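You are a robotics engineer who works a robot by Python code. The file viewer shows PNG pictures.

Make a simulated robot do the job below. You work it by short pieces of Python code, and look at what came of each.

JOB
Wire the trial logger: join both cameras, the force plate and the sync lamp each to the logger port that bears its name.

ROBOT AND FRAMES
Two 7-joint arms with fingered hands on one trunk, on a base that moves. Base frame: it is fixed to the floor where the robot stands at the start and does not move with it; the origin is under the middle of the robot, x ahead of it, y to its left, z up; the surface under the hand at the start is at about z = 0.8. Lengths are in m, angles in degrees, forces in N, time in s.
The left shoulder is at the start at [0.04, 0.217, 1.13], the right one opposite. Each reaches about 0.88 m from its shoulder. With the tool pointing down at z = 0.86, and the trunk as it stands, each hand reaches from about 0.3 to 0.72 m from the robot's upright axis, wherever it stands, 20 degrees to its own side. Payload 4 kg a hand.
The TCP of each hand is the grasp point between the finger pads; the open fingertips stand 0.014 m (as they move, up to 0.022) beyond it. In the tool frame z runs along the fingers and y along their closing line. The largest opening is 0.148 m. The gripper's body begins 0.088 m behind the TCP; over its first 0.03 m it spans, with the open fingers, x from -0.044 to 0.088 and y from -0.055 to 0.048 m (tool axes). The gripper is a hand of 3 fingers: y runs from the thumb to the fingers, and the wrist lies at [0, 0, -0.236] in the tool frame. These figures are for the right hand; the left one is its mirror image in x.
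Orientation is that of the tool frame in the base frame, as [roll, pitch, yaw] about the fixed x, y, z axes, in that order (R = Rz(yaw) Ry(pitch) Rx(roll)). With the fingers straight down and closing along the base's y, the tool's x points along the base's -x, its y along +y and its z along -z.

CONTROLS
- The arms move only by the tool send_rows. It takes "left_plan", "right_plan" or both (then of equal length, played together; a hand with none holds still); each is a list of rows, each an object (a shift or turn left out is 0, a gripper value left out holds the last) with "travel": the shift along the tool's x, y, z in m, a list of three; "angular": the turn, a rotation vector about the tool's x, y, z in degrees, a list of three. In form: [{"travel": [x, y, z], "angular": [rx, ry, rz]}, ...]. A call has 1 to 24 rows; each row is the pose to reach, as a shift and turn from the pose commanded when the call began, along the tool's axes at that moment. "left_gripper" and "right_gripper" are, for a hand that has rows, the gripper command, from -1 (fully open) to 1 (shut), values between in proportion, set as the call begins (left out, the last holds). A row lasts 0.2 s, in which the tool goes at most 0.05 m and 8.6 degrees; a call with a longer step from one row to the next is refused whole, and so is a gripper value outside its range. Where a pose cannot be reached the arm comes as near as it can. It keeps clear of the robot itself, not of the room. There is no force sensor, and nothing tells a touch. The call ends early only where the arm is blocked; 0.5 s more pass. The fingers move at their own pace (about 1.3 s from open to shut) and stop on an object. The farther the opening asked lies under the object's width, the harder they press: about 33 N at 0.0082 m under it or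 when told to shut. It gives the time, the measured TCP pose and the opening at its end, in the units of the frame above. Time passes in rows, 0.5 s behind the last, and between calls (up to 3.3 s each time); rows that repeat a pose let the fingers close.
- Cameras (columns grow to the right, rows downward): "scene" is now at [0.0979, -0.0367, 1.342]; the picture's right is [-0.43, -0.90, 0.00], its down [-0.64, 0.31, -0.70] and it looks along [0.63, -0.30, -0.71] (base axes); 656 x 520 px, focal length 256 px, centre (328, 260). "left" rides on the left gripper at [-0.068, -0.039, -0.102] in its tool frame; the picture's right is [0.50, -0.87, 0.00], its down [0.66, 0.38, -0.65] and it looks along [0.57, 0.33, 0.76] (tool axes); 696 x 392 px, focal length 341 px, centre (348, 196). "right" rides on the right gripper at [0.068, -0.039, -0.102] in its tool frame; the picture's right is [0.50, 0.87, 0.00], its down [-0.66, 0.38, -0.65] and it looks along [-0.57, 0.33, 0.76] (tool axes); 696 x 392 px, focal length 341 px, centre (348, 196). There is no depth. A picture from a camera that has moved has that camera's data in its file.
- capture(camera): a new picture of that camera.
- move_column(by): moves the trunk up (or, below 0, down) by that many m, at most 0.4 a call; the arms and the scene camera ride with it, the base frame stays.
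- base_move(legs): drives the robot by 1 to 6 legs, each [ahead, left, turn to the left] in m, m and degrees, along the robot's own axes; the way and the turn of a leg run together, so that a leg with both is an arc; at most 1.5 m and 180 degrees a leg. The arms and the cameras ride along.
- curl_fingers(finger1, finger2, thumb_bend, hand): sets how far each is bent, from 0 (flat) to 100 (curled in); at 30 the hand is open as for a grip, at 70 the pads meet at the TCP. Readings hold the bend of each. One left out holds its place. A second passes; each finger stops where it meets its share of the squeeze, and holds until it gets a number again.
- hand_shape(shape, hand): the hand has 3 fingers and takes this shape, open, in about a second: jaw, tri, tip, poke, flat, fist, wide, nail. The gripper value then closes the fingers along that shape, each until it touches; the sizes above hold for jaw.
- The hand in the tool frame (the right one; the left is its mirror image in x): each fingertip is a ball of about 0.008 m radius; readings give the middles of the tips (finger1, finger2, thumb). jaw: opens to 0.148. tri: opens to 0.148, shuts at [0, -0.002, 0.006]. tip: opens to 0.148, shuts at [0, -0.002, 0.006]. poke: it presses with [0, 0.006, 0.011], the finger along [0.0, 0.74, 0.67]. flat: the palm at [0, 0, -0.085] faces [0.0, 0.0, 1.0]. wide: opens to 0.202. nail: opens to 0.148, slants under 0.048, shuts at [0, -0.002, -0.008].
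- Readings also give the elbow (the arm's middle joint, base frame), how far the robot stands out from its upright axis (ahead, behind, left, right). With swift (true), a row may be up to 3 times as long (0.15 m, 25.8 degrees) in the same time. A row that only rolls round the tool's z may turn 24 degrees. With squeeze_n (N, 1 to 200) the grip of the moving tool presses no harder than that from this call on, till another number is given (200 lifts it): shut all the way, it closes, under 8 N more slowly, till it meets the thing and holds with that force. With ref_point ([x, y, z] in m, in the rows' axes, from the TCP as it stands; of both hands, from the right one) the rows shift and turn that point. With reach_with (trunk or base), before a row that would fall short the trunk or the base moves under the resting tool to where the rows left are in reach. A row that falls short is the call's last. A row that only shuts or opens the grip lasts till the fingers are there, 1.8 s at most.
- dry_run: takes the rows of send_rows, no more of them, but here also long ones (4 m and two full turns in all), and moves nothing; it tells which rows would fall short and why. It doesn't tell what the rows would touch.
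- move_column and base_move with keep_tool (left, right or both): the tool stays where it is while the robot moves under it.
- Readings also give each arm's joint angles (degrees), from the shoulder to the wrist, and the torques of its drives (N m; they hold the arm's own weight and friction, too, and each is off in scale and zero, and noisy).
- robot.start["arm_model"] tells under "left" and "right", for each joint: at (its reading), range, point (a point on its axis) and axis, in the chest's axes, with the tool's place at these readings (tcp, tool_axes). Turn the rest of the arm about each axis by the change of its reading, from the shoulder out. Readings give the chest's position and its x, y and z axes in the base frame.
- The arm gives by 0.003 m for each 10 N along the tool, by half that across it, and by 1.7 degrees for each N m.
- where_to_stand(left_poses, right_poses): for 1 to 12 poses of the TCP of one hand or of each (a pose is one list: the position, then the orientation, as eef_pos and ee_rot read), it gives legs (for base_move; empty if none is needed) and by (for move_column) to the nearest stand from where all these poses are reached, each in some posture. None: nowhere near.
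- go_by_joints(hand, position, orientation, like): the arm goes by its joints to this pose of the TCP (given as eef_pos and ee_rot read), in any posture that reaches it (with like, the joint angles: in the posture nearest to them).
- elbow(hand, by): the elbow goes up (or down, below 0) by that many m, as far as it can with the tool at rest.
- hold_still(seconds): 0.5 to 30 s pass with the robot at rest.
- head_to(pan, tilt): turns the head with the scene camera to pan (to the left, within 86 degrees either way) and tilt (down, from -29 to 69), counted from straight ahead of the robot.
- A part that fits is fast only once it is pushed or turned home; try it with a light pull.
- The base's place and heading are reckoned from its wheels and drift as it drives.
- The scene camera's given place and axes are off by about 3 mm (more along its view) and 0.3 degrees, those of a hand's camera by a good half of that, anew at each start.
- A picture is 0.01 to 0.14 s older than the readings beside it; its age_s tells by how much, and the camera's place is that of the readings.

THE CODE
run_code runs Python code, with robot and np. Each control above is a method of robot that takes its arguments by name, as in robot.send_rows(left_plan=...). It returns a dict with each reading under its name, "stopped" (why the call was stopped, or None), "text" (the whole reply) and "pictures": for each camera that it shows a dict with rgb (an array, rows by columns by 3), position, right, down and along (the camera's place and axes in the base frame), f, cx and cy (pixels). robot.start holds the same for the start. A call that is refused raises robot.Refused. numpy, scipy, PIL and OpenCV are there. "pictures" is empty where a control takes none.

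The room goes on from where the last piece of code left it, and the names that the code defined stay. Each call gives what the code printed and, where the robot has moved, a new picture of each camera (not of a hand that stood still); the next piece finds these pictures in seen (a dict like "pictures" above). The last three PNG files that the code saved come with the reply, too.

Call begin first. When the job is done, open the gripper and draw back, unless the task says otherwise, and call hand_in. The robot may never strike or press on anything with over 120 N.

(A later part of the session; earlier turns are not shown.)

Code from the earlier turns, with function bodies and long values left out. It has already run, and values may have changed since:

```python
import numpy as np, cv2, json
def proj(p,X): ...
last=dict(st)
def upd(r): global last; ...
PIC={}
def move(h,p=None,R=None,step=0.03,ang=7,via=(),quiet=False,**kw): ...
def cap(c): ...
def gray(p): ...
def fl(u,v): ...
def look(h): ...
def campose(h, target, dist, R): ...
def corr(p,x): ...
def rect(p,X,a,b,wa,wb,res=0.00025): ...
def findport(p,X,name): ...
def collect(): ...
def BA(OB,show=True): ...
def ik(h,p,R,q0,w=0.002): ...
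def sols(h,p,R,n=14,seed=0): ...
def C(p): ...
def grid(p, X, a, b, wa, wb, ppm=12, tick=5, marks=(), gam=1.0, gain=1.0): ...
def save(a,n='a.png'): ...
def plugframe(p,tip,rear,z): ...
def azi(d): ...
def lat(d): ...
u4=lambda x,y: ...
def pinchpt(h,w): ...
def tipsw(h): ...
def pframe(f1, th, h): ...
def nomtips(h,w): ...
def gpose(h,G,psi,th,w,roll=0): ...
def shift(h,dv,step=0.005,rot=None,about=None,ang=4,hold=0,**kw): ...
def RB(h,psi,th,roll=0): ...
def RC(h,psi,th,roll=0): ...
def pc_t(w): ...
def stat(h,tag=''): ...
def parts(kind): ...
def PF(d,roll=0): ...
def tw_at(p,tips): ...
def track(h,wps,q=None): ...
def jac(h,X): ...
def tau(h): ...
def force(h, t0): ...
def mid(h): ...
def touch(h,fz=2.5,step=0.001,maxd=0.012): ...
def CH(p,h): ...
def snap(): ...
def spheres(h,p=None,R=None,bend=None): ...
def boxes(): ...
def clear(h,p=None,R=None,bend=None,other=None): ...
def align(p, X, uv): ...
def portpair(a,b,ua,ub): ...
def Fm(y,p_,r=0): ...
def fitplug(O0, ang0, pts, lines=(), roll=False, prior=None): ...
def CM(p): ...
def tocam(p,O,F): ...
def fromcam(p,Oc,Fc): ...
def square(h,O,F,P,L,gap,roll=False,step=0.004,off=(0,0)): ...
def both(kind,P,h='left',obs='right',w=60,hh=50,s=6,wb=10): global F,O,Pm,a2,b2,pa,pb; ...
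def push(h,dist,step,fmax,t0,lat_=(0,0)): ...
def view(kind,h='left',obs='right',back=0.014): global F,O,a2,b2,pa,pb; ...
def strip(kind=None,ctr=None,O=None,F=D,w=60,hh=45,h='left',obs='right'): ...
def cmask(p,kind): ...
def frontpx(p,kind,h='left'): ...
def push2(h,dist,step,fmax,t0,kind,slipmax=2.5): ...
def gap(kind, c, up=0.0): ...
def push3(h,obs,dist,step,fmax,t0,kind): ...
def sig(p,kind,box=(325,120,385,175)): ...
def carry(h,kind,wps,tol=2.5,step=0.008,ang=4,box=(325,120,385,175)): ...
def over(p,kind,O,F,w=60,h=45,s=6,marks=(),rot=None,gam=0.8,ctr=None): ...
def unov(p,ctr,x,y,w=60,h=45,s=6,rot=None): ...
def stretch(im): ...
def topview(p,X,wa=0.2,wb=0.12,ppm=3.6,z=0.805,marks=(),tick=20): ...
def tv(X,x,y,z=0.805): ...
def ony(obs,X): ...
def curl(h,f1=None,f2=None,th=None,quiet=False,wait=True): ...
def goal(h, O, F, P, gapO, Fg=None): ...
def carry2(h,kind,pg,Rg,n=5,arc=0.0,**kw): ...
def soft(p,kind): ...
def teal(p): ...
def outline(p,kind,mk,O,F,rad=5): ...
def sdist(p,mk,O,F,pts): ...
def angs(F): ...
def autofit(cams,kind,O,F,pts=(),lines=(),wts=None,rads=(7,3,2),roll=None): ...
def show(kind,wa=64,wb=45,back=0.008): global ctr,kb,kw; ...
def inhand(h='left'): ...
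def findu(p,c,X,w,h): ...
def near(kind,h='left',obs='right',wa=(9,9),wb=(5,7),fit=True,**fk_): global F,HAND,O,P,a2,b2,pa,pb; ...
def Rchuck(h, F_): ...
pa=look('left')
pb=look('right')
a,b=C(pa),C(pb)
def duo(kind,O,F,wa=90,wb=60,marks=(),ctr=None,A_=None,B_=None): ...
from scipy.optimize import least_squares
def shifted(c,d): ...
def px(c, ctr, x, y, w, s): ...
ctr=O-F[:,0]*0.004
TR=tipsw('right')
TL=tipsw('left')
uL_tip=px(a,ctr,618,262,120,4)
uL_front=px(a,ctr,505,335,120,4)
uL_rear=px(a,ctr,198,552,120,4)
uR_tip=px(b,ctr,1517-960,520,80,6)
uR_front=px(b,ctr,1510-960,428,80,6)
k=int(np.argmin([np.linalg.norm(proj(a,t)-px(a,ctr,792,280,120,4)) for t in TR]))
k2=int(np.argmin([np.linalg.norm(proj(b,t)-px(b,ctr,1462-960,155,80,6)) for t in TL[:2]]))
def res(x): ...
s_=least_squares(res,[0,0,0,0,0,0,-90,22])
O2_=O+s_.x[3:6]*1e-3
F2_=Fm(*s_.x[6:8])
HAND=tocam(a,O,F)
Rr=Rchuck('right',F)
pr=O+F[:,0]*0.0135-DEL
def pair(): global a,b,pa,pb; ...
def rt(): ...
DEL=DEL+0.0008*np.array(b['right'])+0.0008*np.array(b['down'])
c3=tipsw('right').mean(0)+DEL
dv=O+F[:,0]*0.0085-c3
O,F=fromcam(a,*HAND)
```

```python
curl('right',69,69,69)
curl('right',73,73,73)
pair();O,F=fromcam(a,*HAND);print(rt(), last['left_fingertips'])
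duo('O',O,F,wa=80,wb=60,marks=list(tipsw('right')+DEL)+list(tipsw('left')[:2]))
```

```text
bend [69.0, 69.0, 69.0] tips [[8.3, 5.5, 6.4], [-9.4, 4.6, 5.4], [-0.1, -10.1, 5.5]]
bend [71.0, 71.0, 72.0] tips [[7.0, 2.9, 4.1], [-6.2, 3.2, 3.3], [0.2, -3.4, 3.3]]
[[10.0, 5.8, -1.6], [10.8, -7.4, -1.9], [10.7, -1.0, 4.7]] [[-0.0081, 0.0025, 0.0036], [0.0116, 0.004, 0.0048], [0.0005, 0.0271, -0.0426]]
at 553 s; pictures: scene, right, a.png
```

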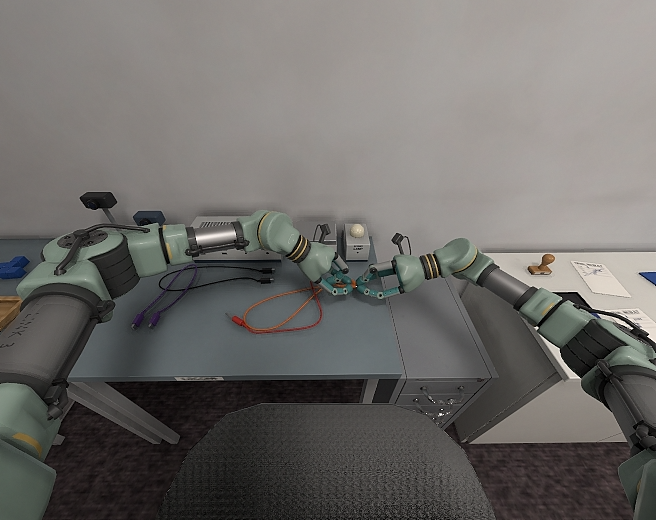

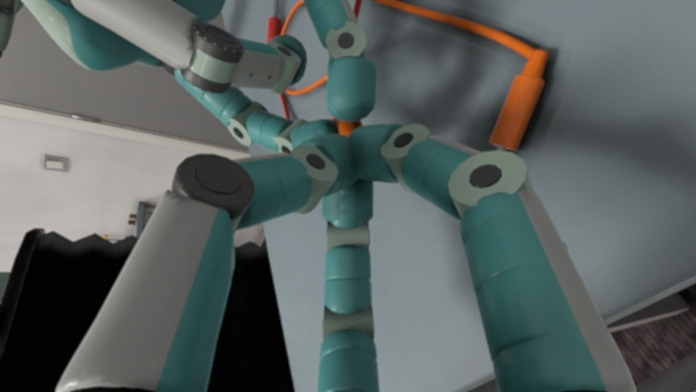

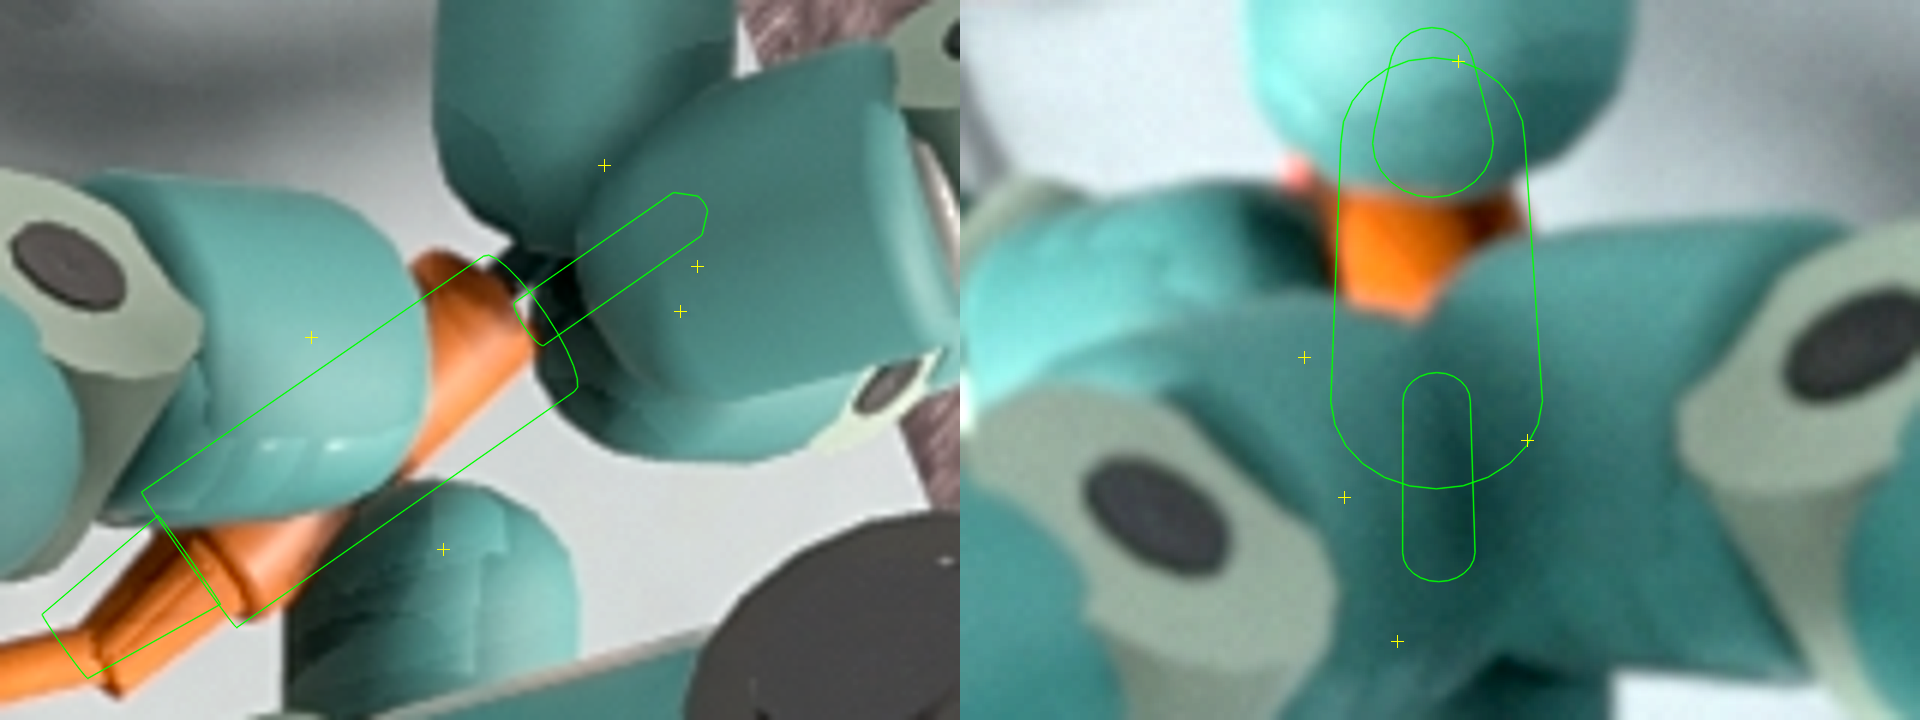

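```python
ctr=O-F[:,0]*0.004
u_front=px(a,ctr,478,297,80,6);u_rb=px(a,ctr,212,575,80,6);u_rear=px(a,ctr,100,672,80,6)
def res(x):
    O_=O+x[:3]*1e-3;e=Fm(x[3],x[4])[:,0]
    return np.concatenate([proj(a,O_)-u_front,proj(a,O_-e*0.028)-u_rb,proj(a,O_-e*0.038)-u_rear,((O_-e*0.0145)-(O-F[:,0]*0.0145))*1e3*0.5,[(x[3]+90.3)*0.15]])
s_=least_squares(res,[0,0,0,-90,20]);print(np.round(s_.x,1),np.round(s_.fun,1))
O3=O+s_.x[:3]*1e-3;F3=Fm(*s_.x[3:5])
print('right tips',np.round((tipsw('right')+DEL-O3)@F3*1e3,1),'left',np.round((tipsw('left')[:2]-O3)@F3*1e3,1))
duo('O',O3,F3,wa=80,wb=60,marks=list(tipsw('right')+DEL)+list(tipsw('left')[:2]))
```

```text
[  0.7  -1.   -5.3 -90.3   1. ] [ 0.2  0.3 -0.5 -0.9  0.4  0.7  0.4 -0.1 -0.3 -0. ]
right tips [[ 9.1  5.   7.1]
 [10.  -8.2  7.1]
 [ 7.8 -1.8 13.3]] left [[-15.8  10.3   5.5]
 [-14.7  -9.4   4.4]]
at 553 s; pictures: a.png
```

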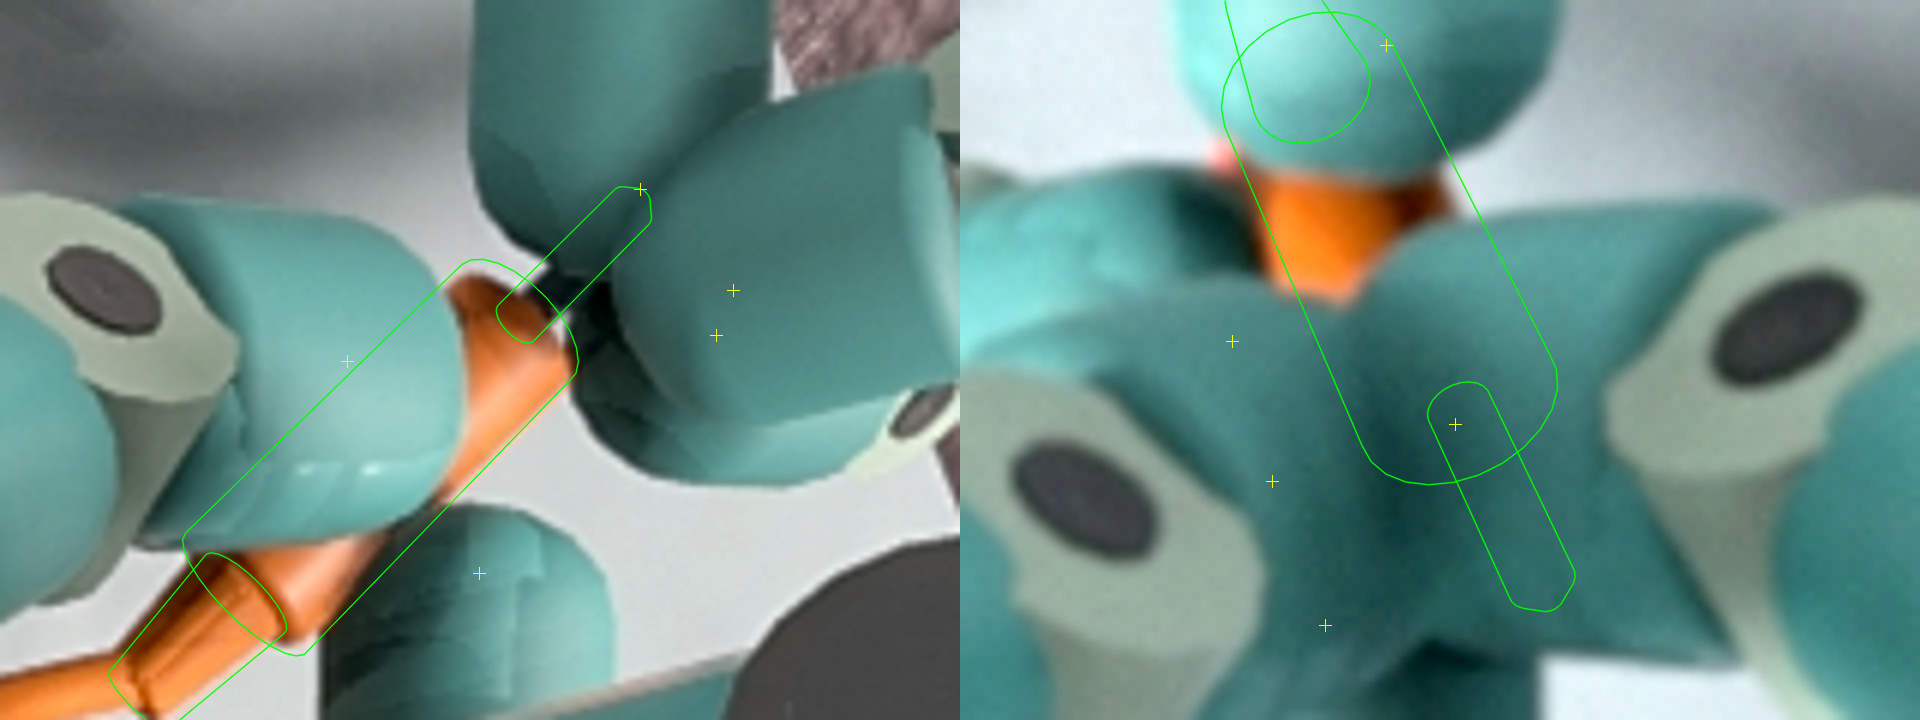

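```python
curl('right',69,69,66)
curl('right',63,63,63)
shift('right',F[:,0]*0.045,step=0.006)
r=upd(robot.hand_shape(shape='nail',hand='right'))
print(r['text'][-900:])
```

```text
bend [69.0, 69.0, 66.0] tips [[9.4, 5.5, 5.9], [-9.2, 4.7, 6.4], [0.1, -16.2, 5.8]]
bend [63.0, 63.0, 63.0] tips [[18.3, 9.4, 5.6], [-17.9, 9.6, 6.3], [0.2, -21.0, 5.1]]
, [0.0, 0.0264, -0.0419]]
left_joint angles: [83.1, 24.9, -96.3, 85.7, -79.4, 47.9, -51.0]
left_joint torques: [18.66, 0.12, 6.15, 1.08, 0.26, -0.24, 0.02]
left_elbow: [0.3931, -0.1165, 1.0805]
right_eef_pos: [0.5135, -0.6046, 0.8778]
right_ee_rot: [-110.4, 0.1, -5.3]
right_grip_width: 0.1446
right_shape: nail
right_bend: [30.0, 31.0, 31.0]
right_fingertips: [[0.0698, 0.0397, 0.007], [-0.0696, 0.04, 0.0075], [-0.0002, -0.082, 0.0068]]
right_joint angles: [57.4, 43.9, -62.2, 76.3, -66.3, 75.9, -103.3]
right_joint torques: [22.4, 4.09, 7.04, 1.67, 0.74, 0.18, -0.05]
right_elbow: [0.221, -0.9001, 0.9835]
trunk travel left (down, up): [-0.295, 0.211]
robot x, y, heading: [-0.0174, -0.424, -5.7]
stands out: [0.643, 0.276, 0.412, 0.528]
chest position: [-0.0137, -0.4253, 1.1248]
chest axes: [[0.995, -0.0994, -0.005], [0.0994, 0.995, 0.0008], [0.0049, -0.0013, 1.0]]
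head pan, tilt: [-0.1, 42.1]
at 559 s; pictures: scene, right
```

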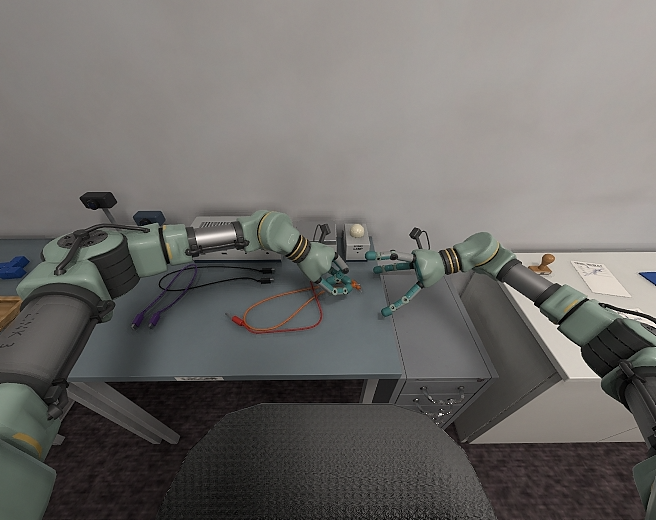

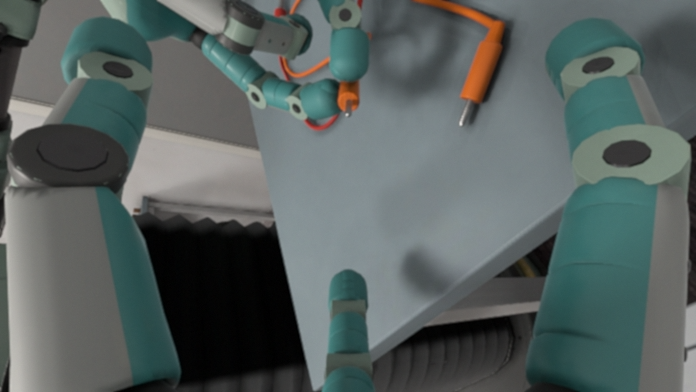

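```python
def grip(h,g,n=2,**kw):
    r=upd(robot.send_rows(**{h+'_plan':[{'travel':[0,0,0],'angular':[0,0,0]}]*n,h+'_gripper':g},**kw));PIC.update(r['pictures'])
    print('g',g,'width',r[h+'_grip_width'],'bend',r[h+'_bend'],'tips',np.round(np.array(r[h+'_fingertips'])*1e3,1).tolist());return r
ims=[]
for g in (0.4,0.6,0.75,0.9):
    grip('right',g,n=5);ims.append(np.hstack([cap('right')['rgb'],cap('left')['rgb']]))
save(np.vstack(ims))
```

```text
g 0.4 width 0.0431 bend [62.0, 62.0, 51.0] tips [[26.6, 15.3, -8.3], [-26.1, 15.3, -8.4], [-0.5, -29.8, -7.8]]
g 0.6 width 0.0275 bend [67.0, 67.0, 55.0] tips [[19.1, 11.0, -8.0], [-19.4, 11.0, -7.4], [0.5, -22.0, -8.3]]
g 0.75 width 0.0194 bend [71.0, 71.0, 58.0] tips [[14.9, 7.7, -8.5], [-15.4, 9.3, -8.8], [0.2, -16.8, -8.0]]
g 0.9 width 0.0076 bend [73.0, 73.0, 61.0] tips [[10.1, 6.1, -7.6], [-9.8, 5.5, -8.7], [-0.6, -11.9, -8.1]]
at 567 s; pictures: scene, right, a.png
```

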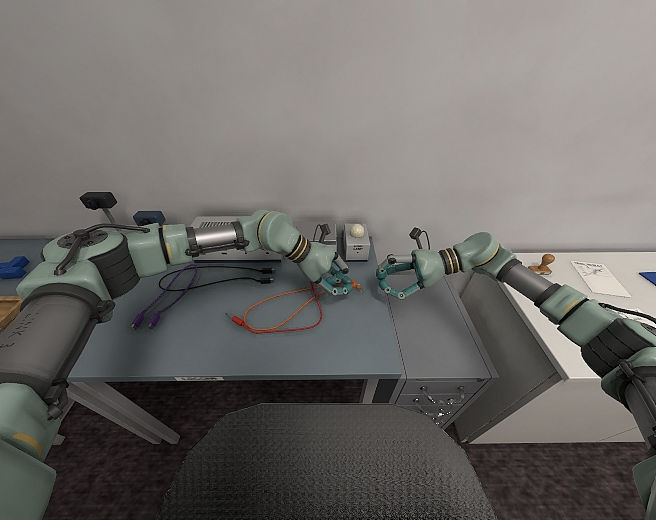

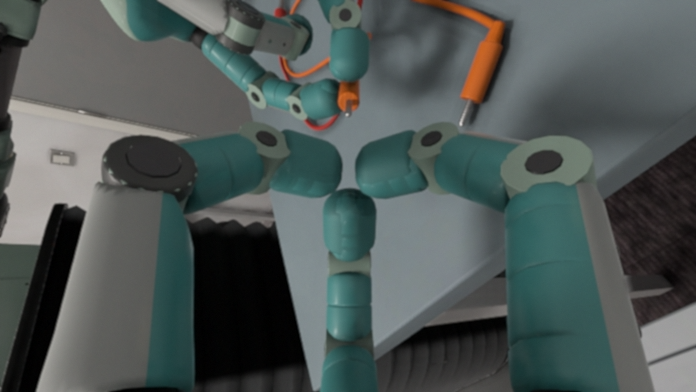

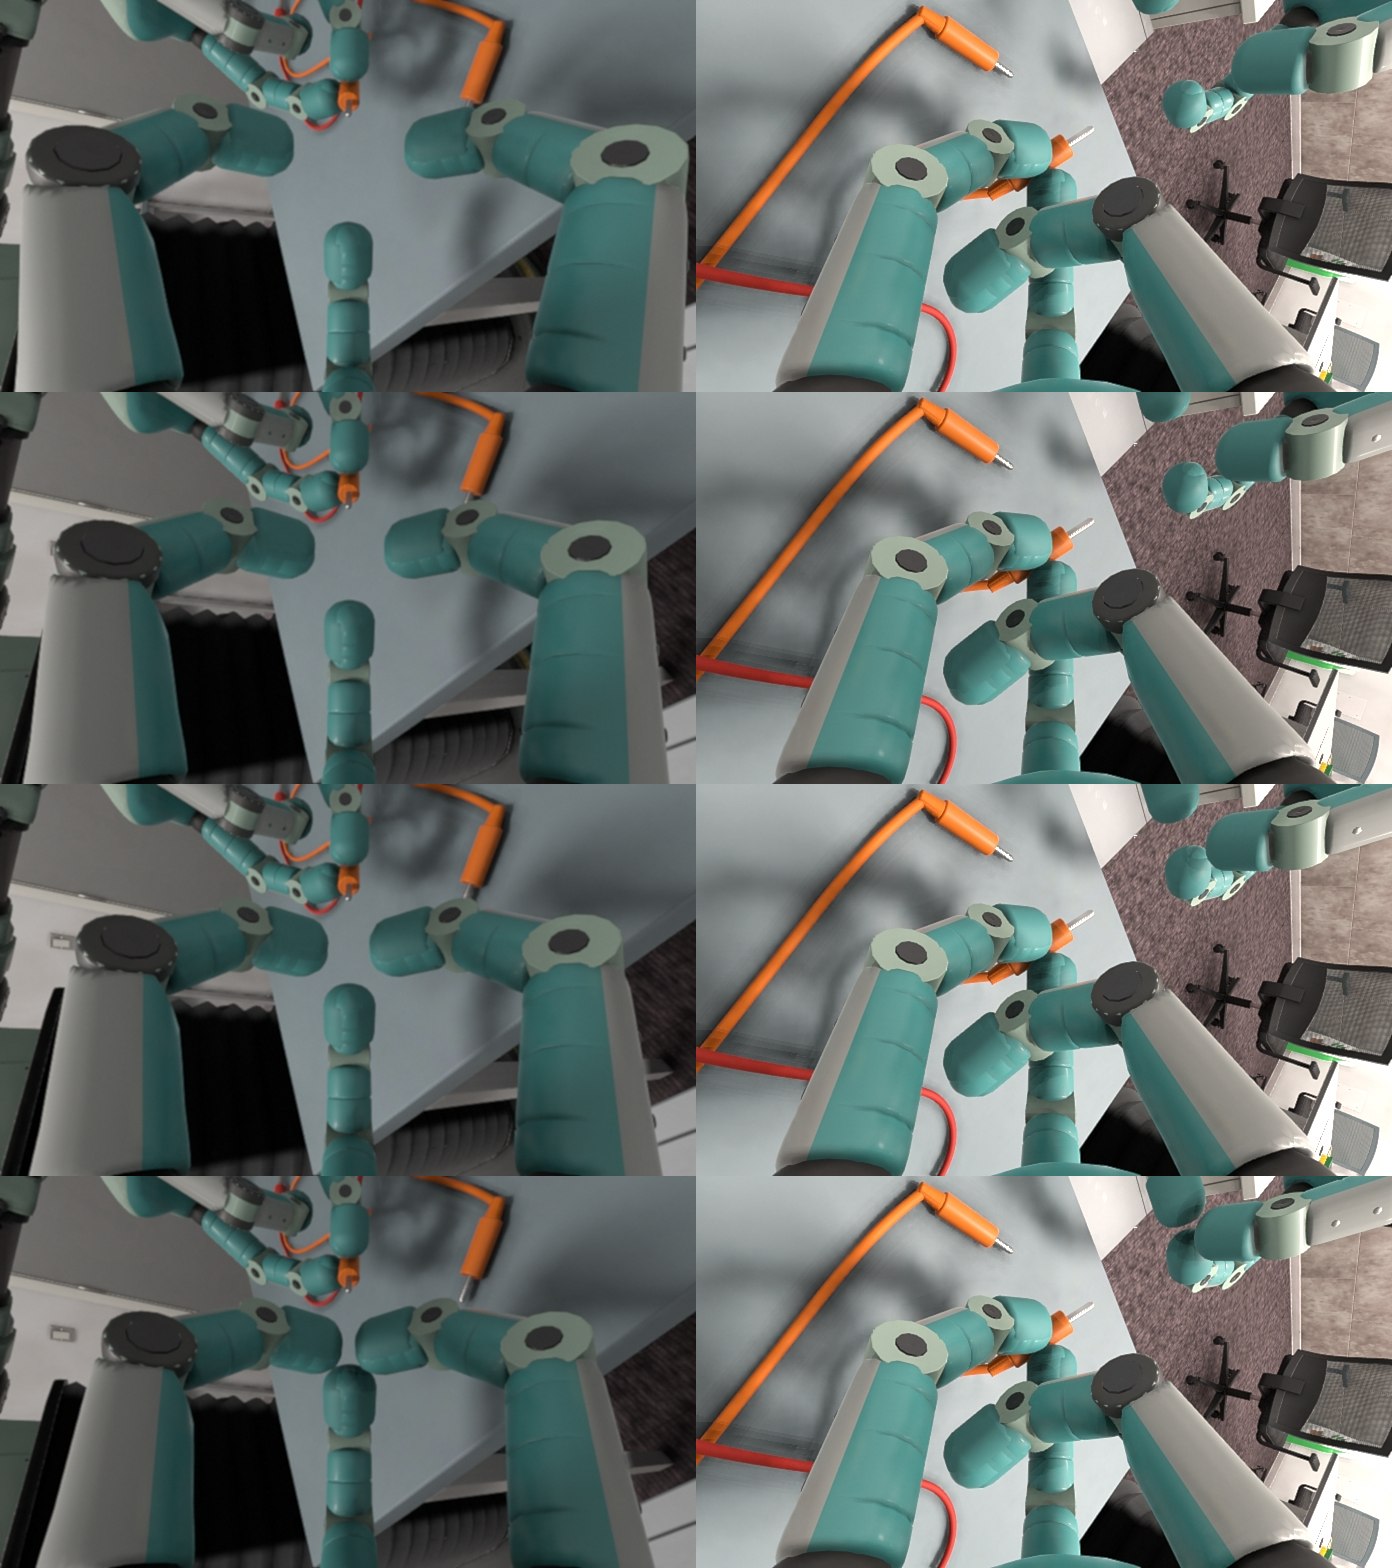

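```python
curl('right',63,63,63)
shift('right',-F[:,0]*0.022,step=0.006)
pair();O,F=fromcam(a,*HAND)
O,F=autofit([a,b],'O',O,F,rads=(5,3,2),wts=[1,0.3])
print(rt(),np.round((tipsw('left')[:2]-O)@F*1e3,1))
duo('O',O,F,wa=80,wb=60,marks=list(tipsw('right')+DEL)+list(tipsw('left')[:2]))
```

```text
bend [63.0, 63.0, 63.0] tips [[17.6, 9.9, 4.7], [-18.5, 10.3, 5.5], [0.4, -18.3, 4.4]]
n [78, 14] med [0.23, 1.12] shift [ 0.3  0.6 -0.7] yaw,pitch,roll [-87.   28.1   0. ]
[[29.8, 15.9, -14.7], [28.0, -19.9, -13.2], [33.8, -1.4, 16.8]] [[-12.   11.6   6.9]
 [-13.2  -6.5   8. ]]
at 572 s; pictures: scene, right, a.png
```

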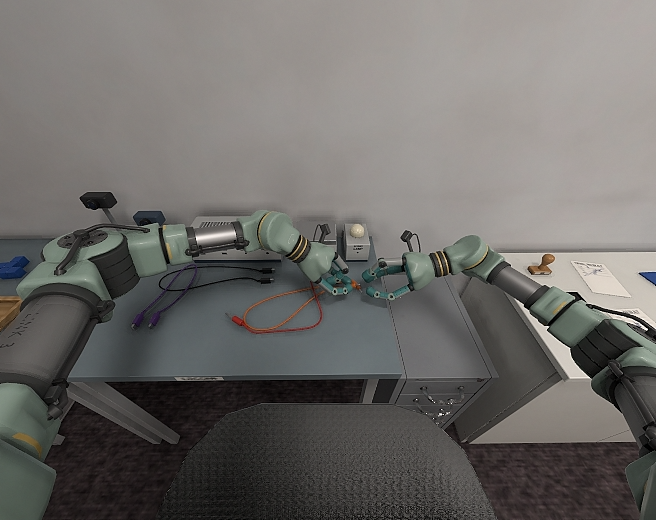

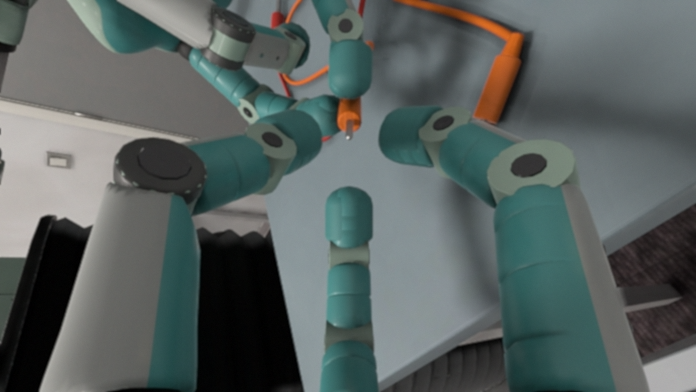

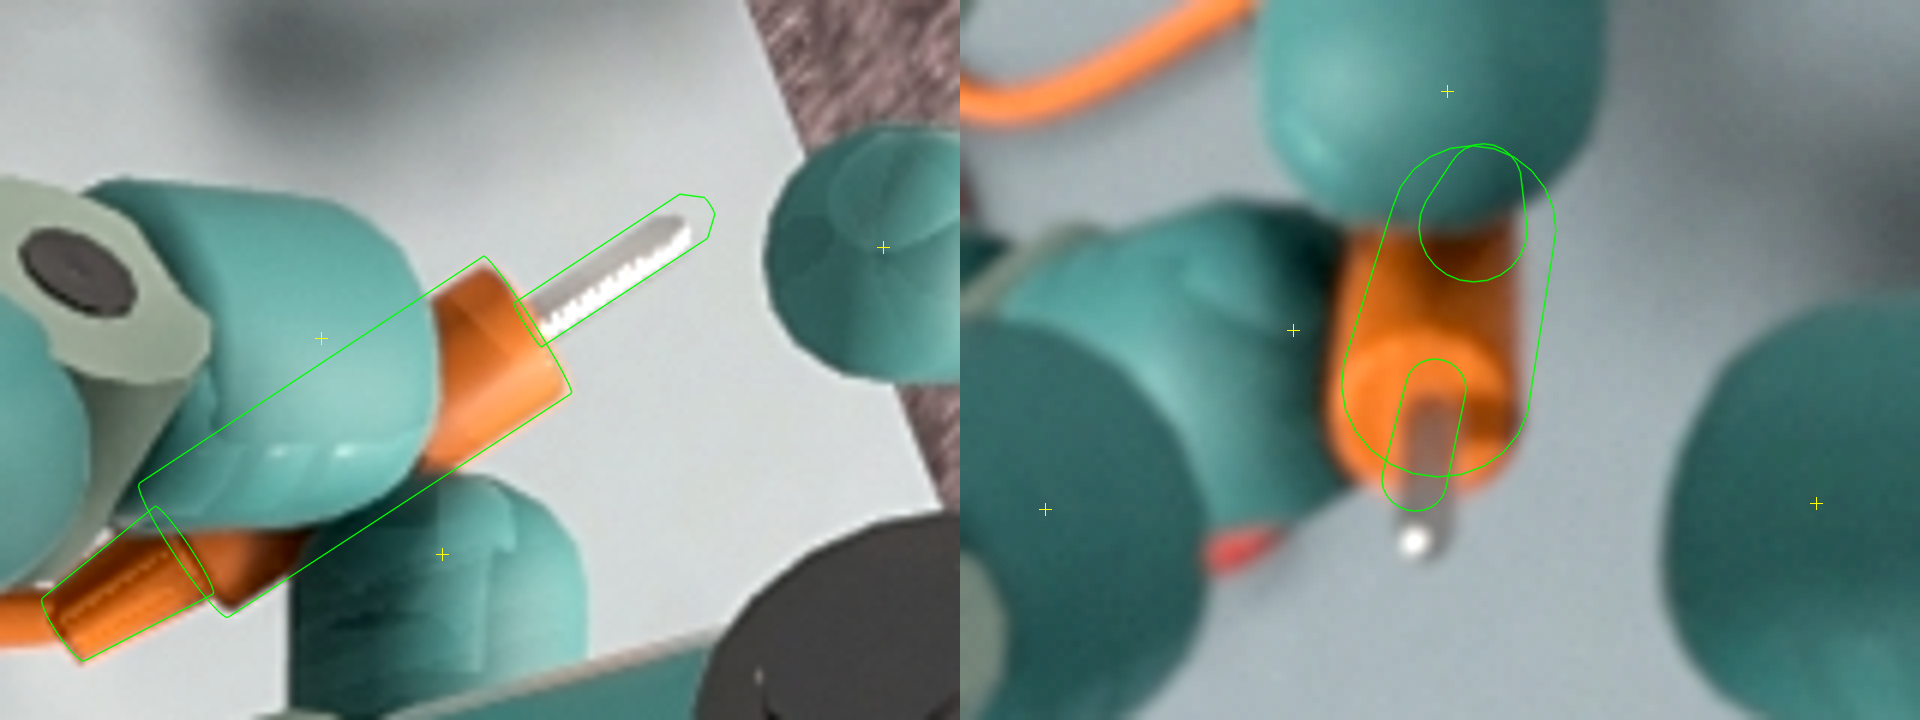

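```python
ctr=O-F[:,0]*0.004
uL=[px(a,ctr,*u,80,6) for u in [(682,228),(527,328),(62,630)]];uR=[px(b,ctr,u[0]-960,u[1],60,8) for u in [(1420,540),(1425,412)]]
def res(x):
    d=x[:3]*1e-3;O_=O+x[3:6]*1e-3;e=Fm(x[6],x[7])[:,0];bb=shifted(b,d)
    return np.concatenate([proj(a,O_+e*0.013)-uL[0],proj(a,O_)-uL[1],proj(a,O_-e*0.038)-uL[2],proj(bb,O_+e*0.013)-uR[0],proj(bb,O_)-uR[1],x[:3]*0.7])
s_=least_squares(res,[0,0,0,0,0,0,-90,22]);print(np.round(s_.x,1),np.round(s_.fun,1))
DEL=DEL+s_.x[:3]*1e-3;O=O+s_.x[3:6]*1e-3;F=Fm(*s_.x[6:8]);HAND=tocam(a,O,F)
print(np.round((tipsw('left')[:2]-O)@F*1e3,1))
Rr=Rchuck('right',F);pr=O+F[:,0]*(0.0055-0.003)-DEL
curl('right',64,64,64)
move('right',pr+F[:,0]*0.006,Rr,via=[(pr+F[:,0]*0.02,Rr)],step=0.005)
pair();O,F=fromcam(a,*HAND);print(rt())
duo('O',O,F,wa=80,wb=60,marks=list(tipsw('right')+DEL)+list(tipsw('left')[:2]))
```

```text
[  0.5  -0.4  -1.   -1.1  -0.7  -1.1 -92.8  19.7] [ 0.2  0.   0.3 -0.  -0.4  0.2  0.3 -0.2 -0.   0.2  0.4 -0.3 -0.7]
[[-14.3  11.2   6.7]
 [-14.   -7.    7. ]]
bend [64.0, 64.0, 63.0] tips [[16.7, 10.1, 6.3], [-15.8, 9.7, 6.1], [0.4, -18.7, 6.4]]
right at [ 0.515  -0.5577  0.859 ] err mm [-0.8  0.  -0.6] deg [ 0.   0.1 -0.1] q [53.9, 40.9, -61.7, 81.1, -67.2, 65.2, -95.8]
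[[2.1, 15.8, -10.7], [2.3, -16.7, -10.2], [2.0, -0.5, 18.1]]
at 576 s; pictures: scene, right, a.png
```

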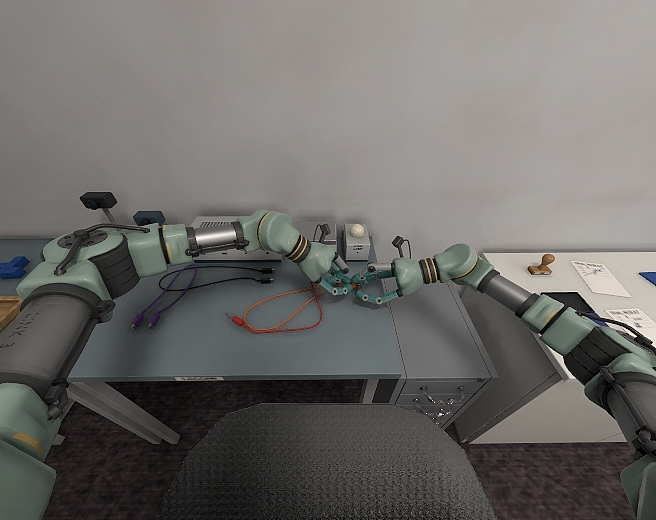

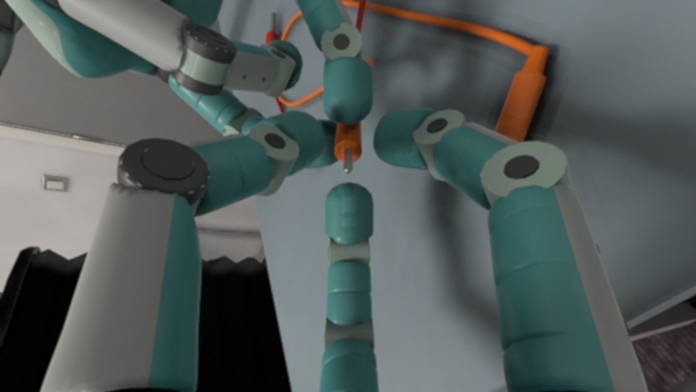

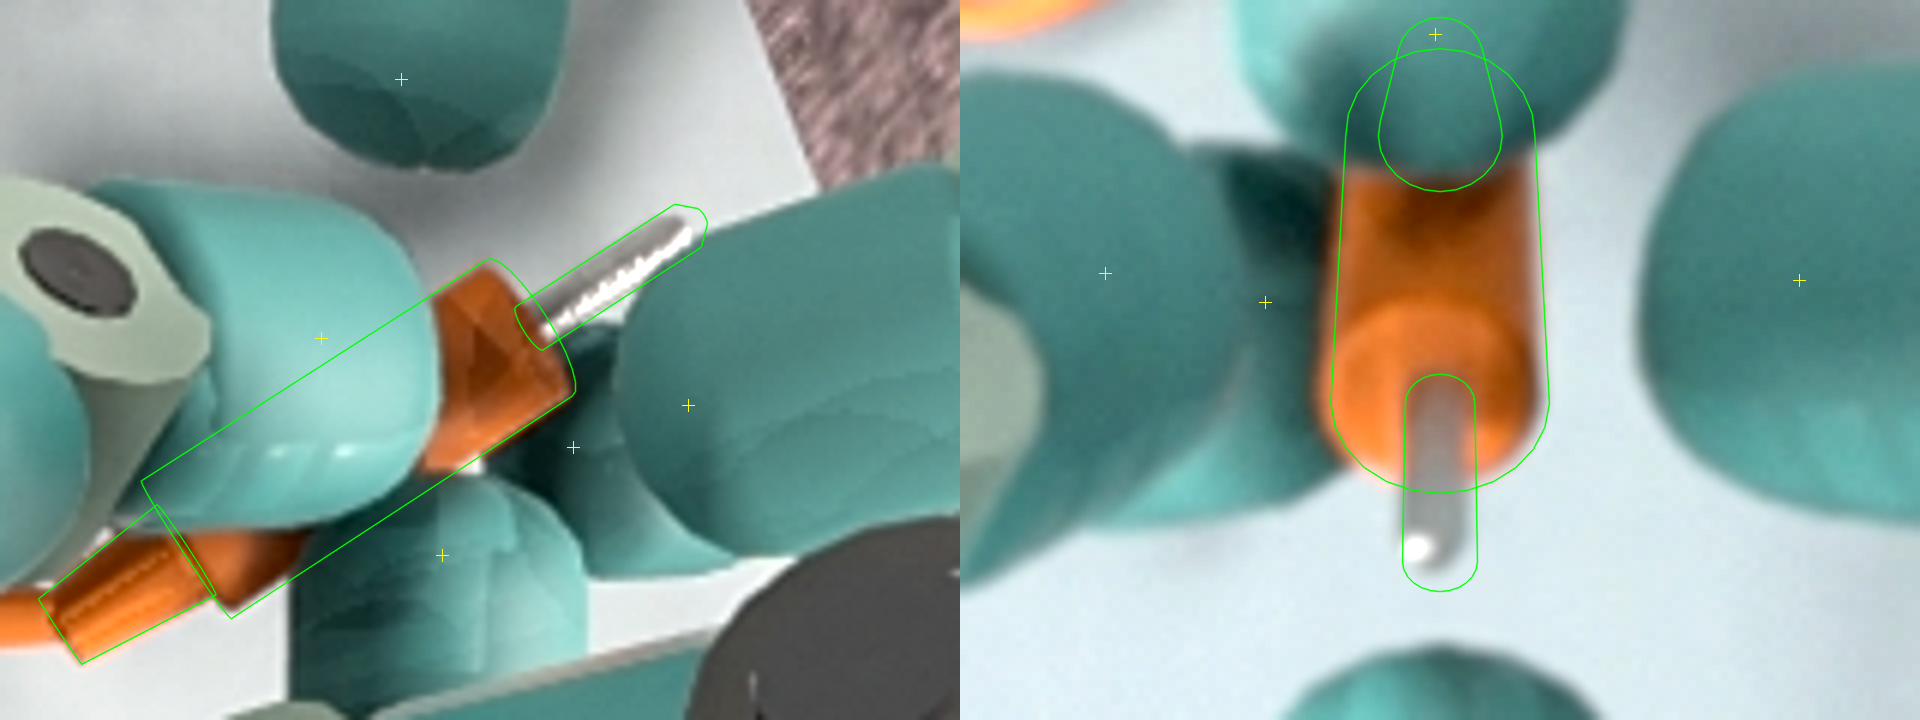

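```python
shift('right',-F[:,0]*0.0052+F[:,2]*0.0005,step=0.002,squeeze_n=10)
curl('right',66,66,66)
pair();A1=over(a,'O',O,F,w=80,h=50,s=6,rot=False);B1=over(b,'O',O,F,w=60,h=38,s=8,rot=False)[:600]
print(rt())
curl('right',68,68,68)
pair();print(rt());A2=over(a,'O',O,F,w=80,h=50,s=6,rot=False);B2=over(b,'O',O,F,w=60,h=38,s=8,rot=False)[:600]
save(np.vstack([np.hstack([A1,B1]),np.hstack([A2,B2])]))
```

```text
bend [66.0, 66.0, 66.0] tips [[13.8, 8.7, 6.1], [-12.8, 7.2, 5.9], [0.7, -15.2, 5.5]]
[[-3.1, 13.1, -8.6], [-2.9, -13.5, -7.1], [-2.5, 0.0, 15.3]]
bend [68.0, 68.0, 69.0] tips [[10.5, 4.8, 5.8], [-9.5, 5.4, 5.7], [-0.2, -11.1, 6.2]]
[[-2.8, 9.8, -4.7], [-2.7, -10.2, -5.3], [-3.2, -0.9, 11.2]]
at 582 s; pictures: scene, right, a.png
```

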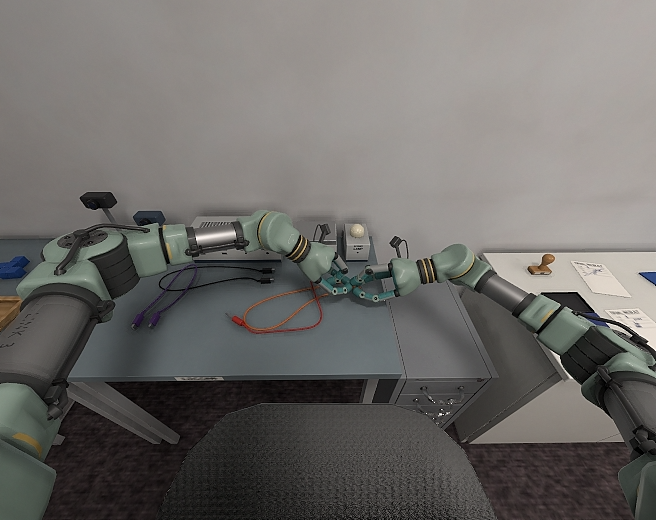

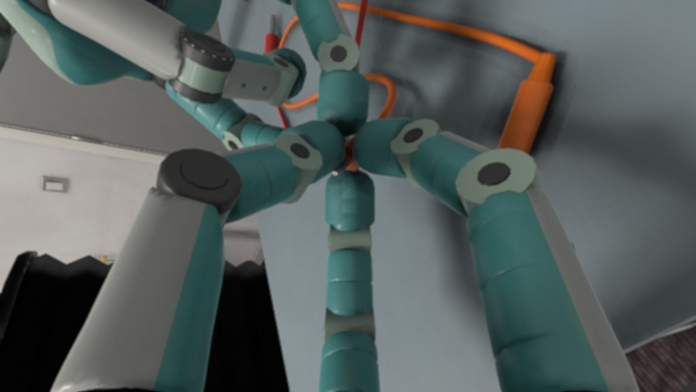

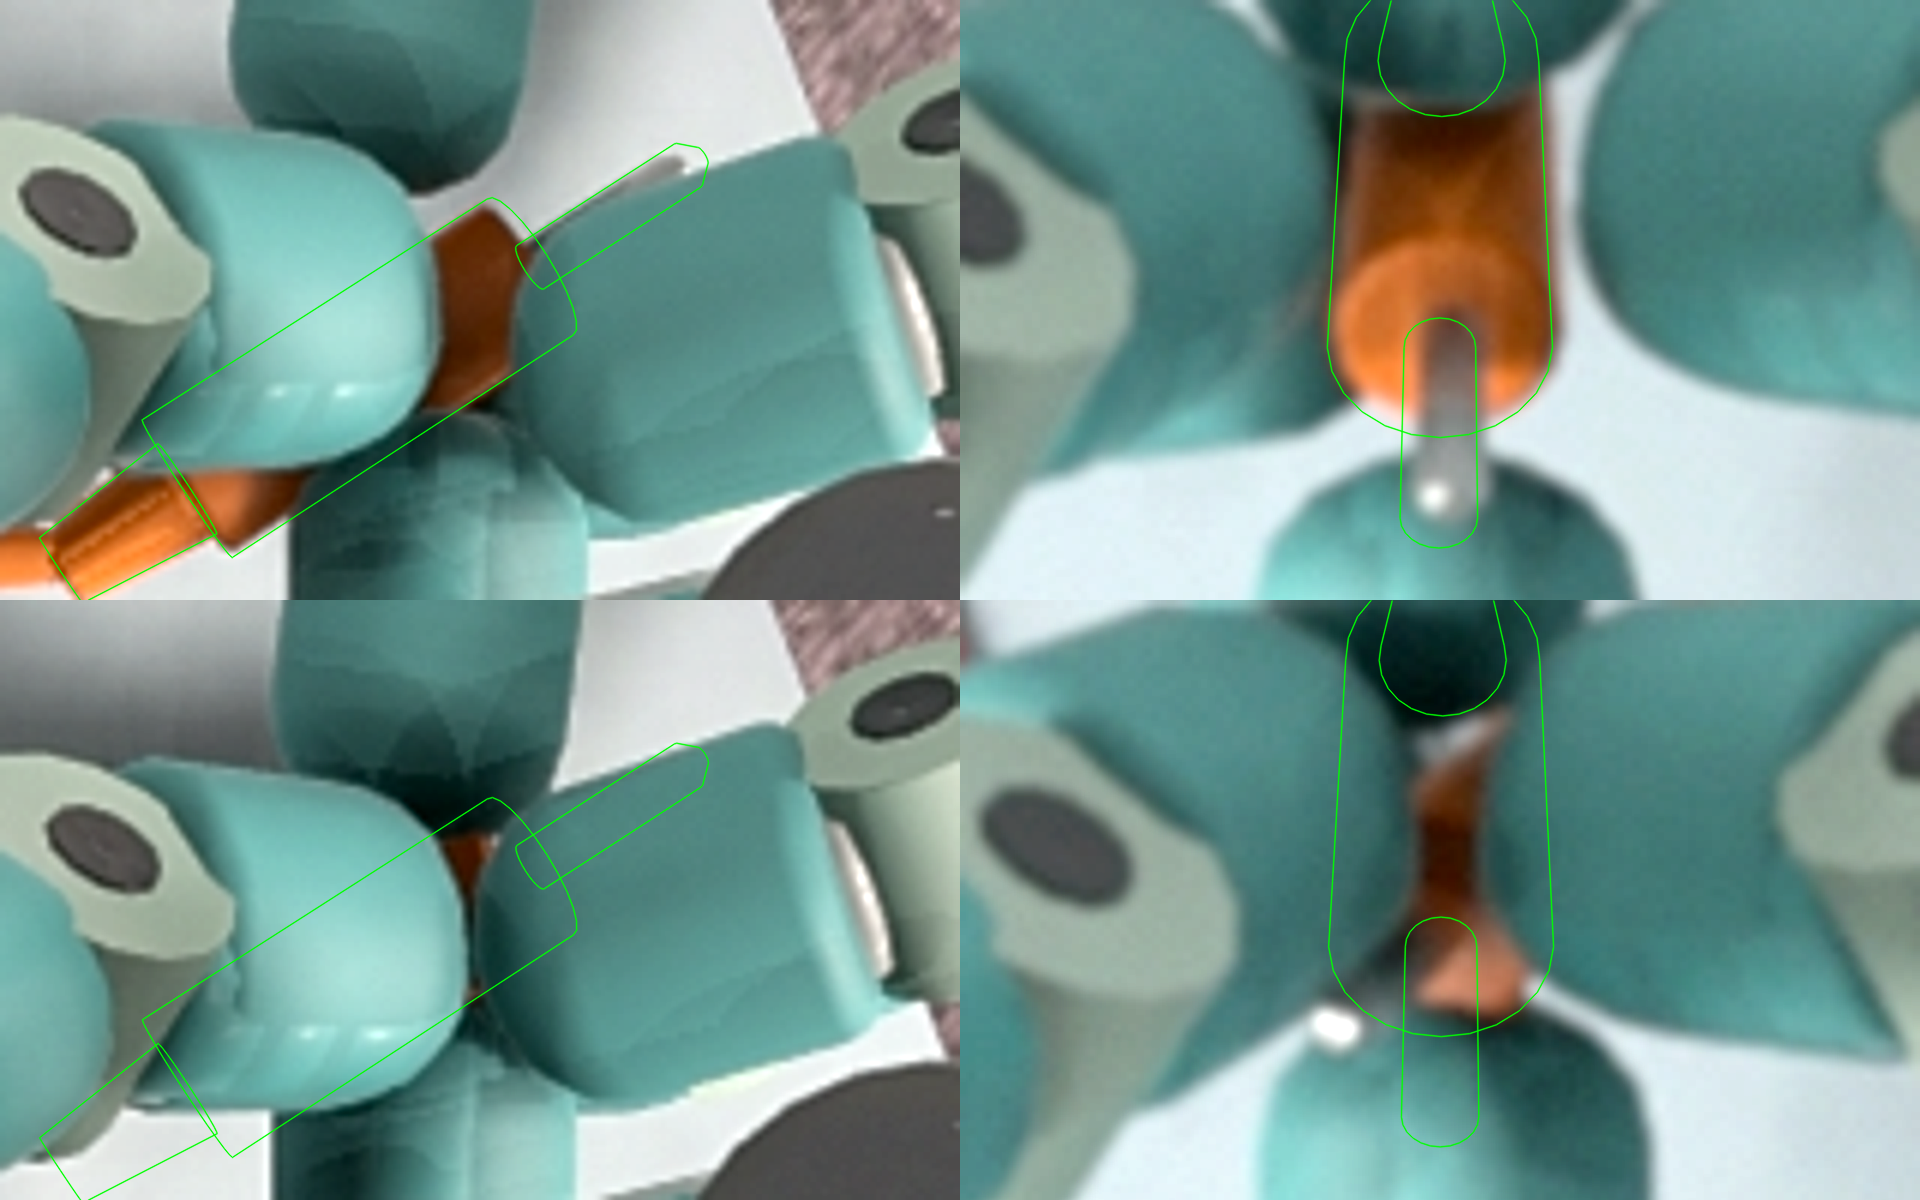

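```python
print(last['left_fingertips'])
shift('left',-F[:,0]*0.012+F[:,2]*0.012,step=0.004)
curl('left',60,60)
pair()
save(np.hstack([pa['rgb'],pb['rgb']]),'b.png')
duo(None,O,F,wa=120,wb=80)
```

```text
[[-0.0054, 0.0025, 0.0018], [0.0082, 0.0042, 0.002], [0.0002, 0.0285, -0.0407]]
bend [60.0, 60.0, 100.0] tips [[-23.0, 13.1, 6.1], [22.6, 13.6, 6.0], [-0.2, 28.3, -38.0]]
at 588 s; pictures: scene, left, b.png, a.png
```

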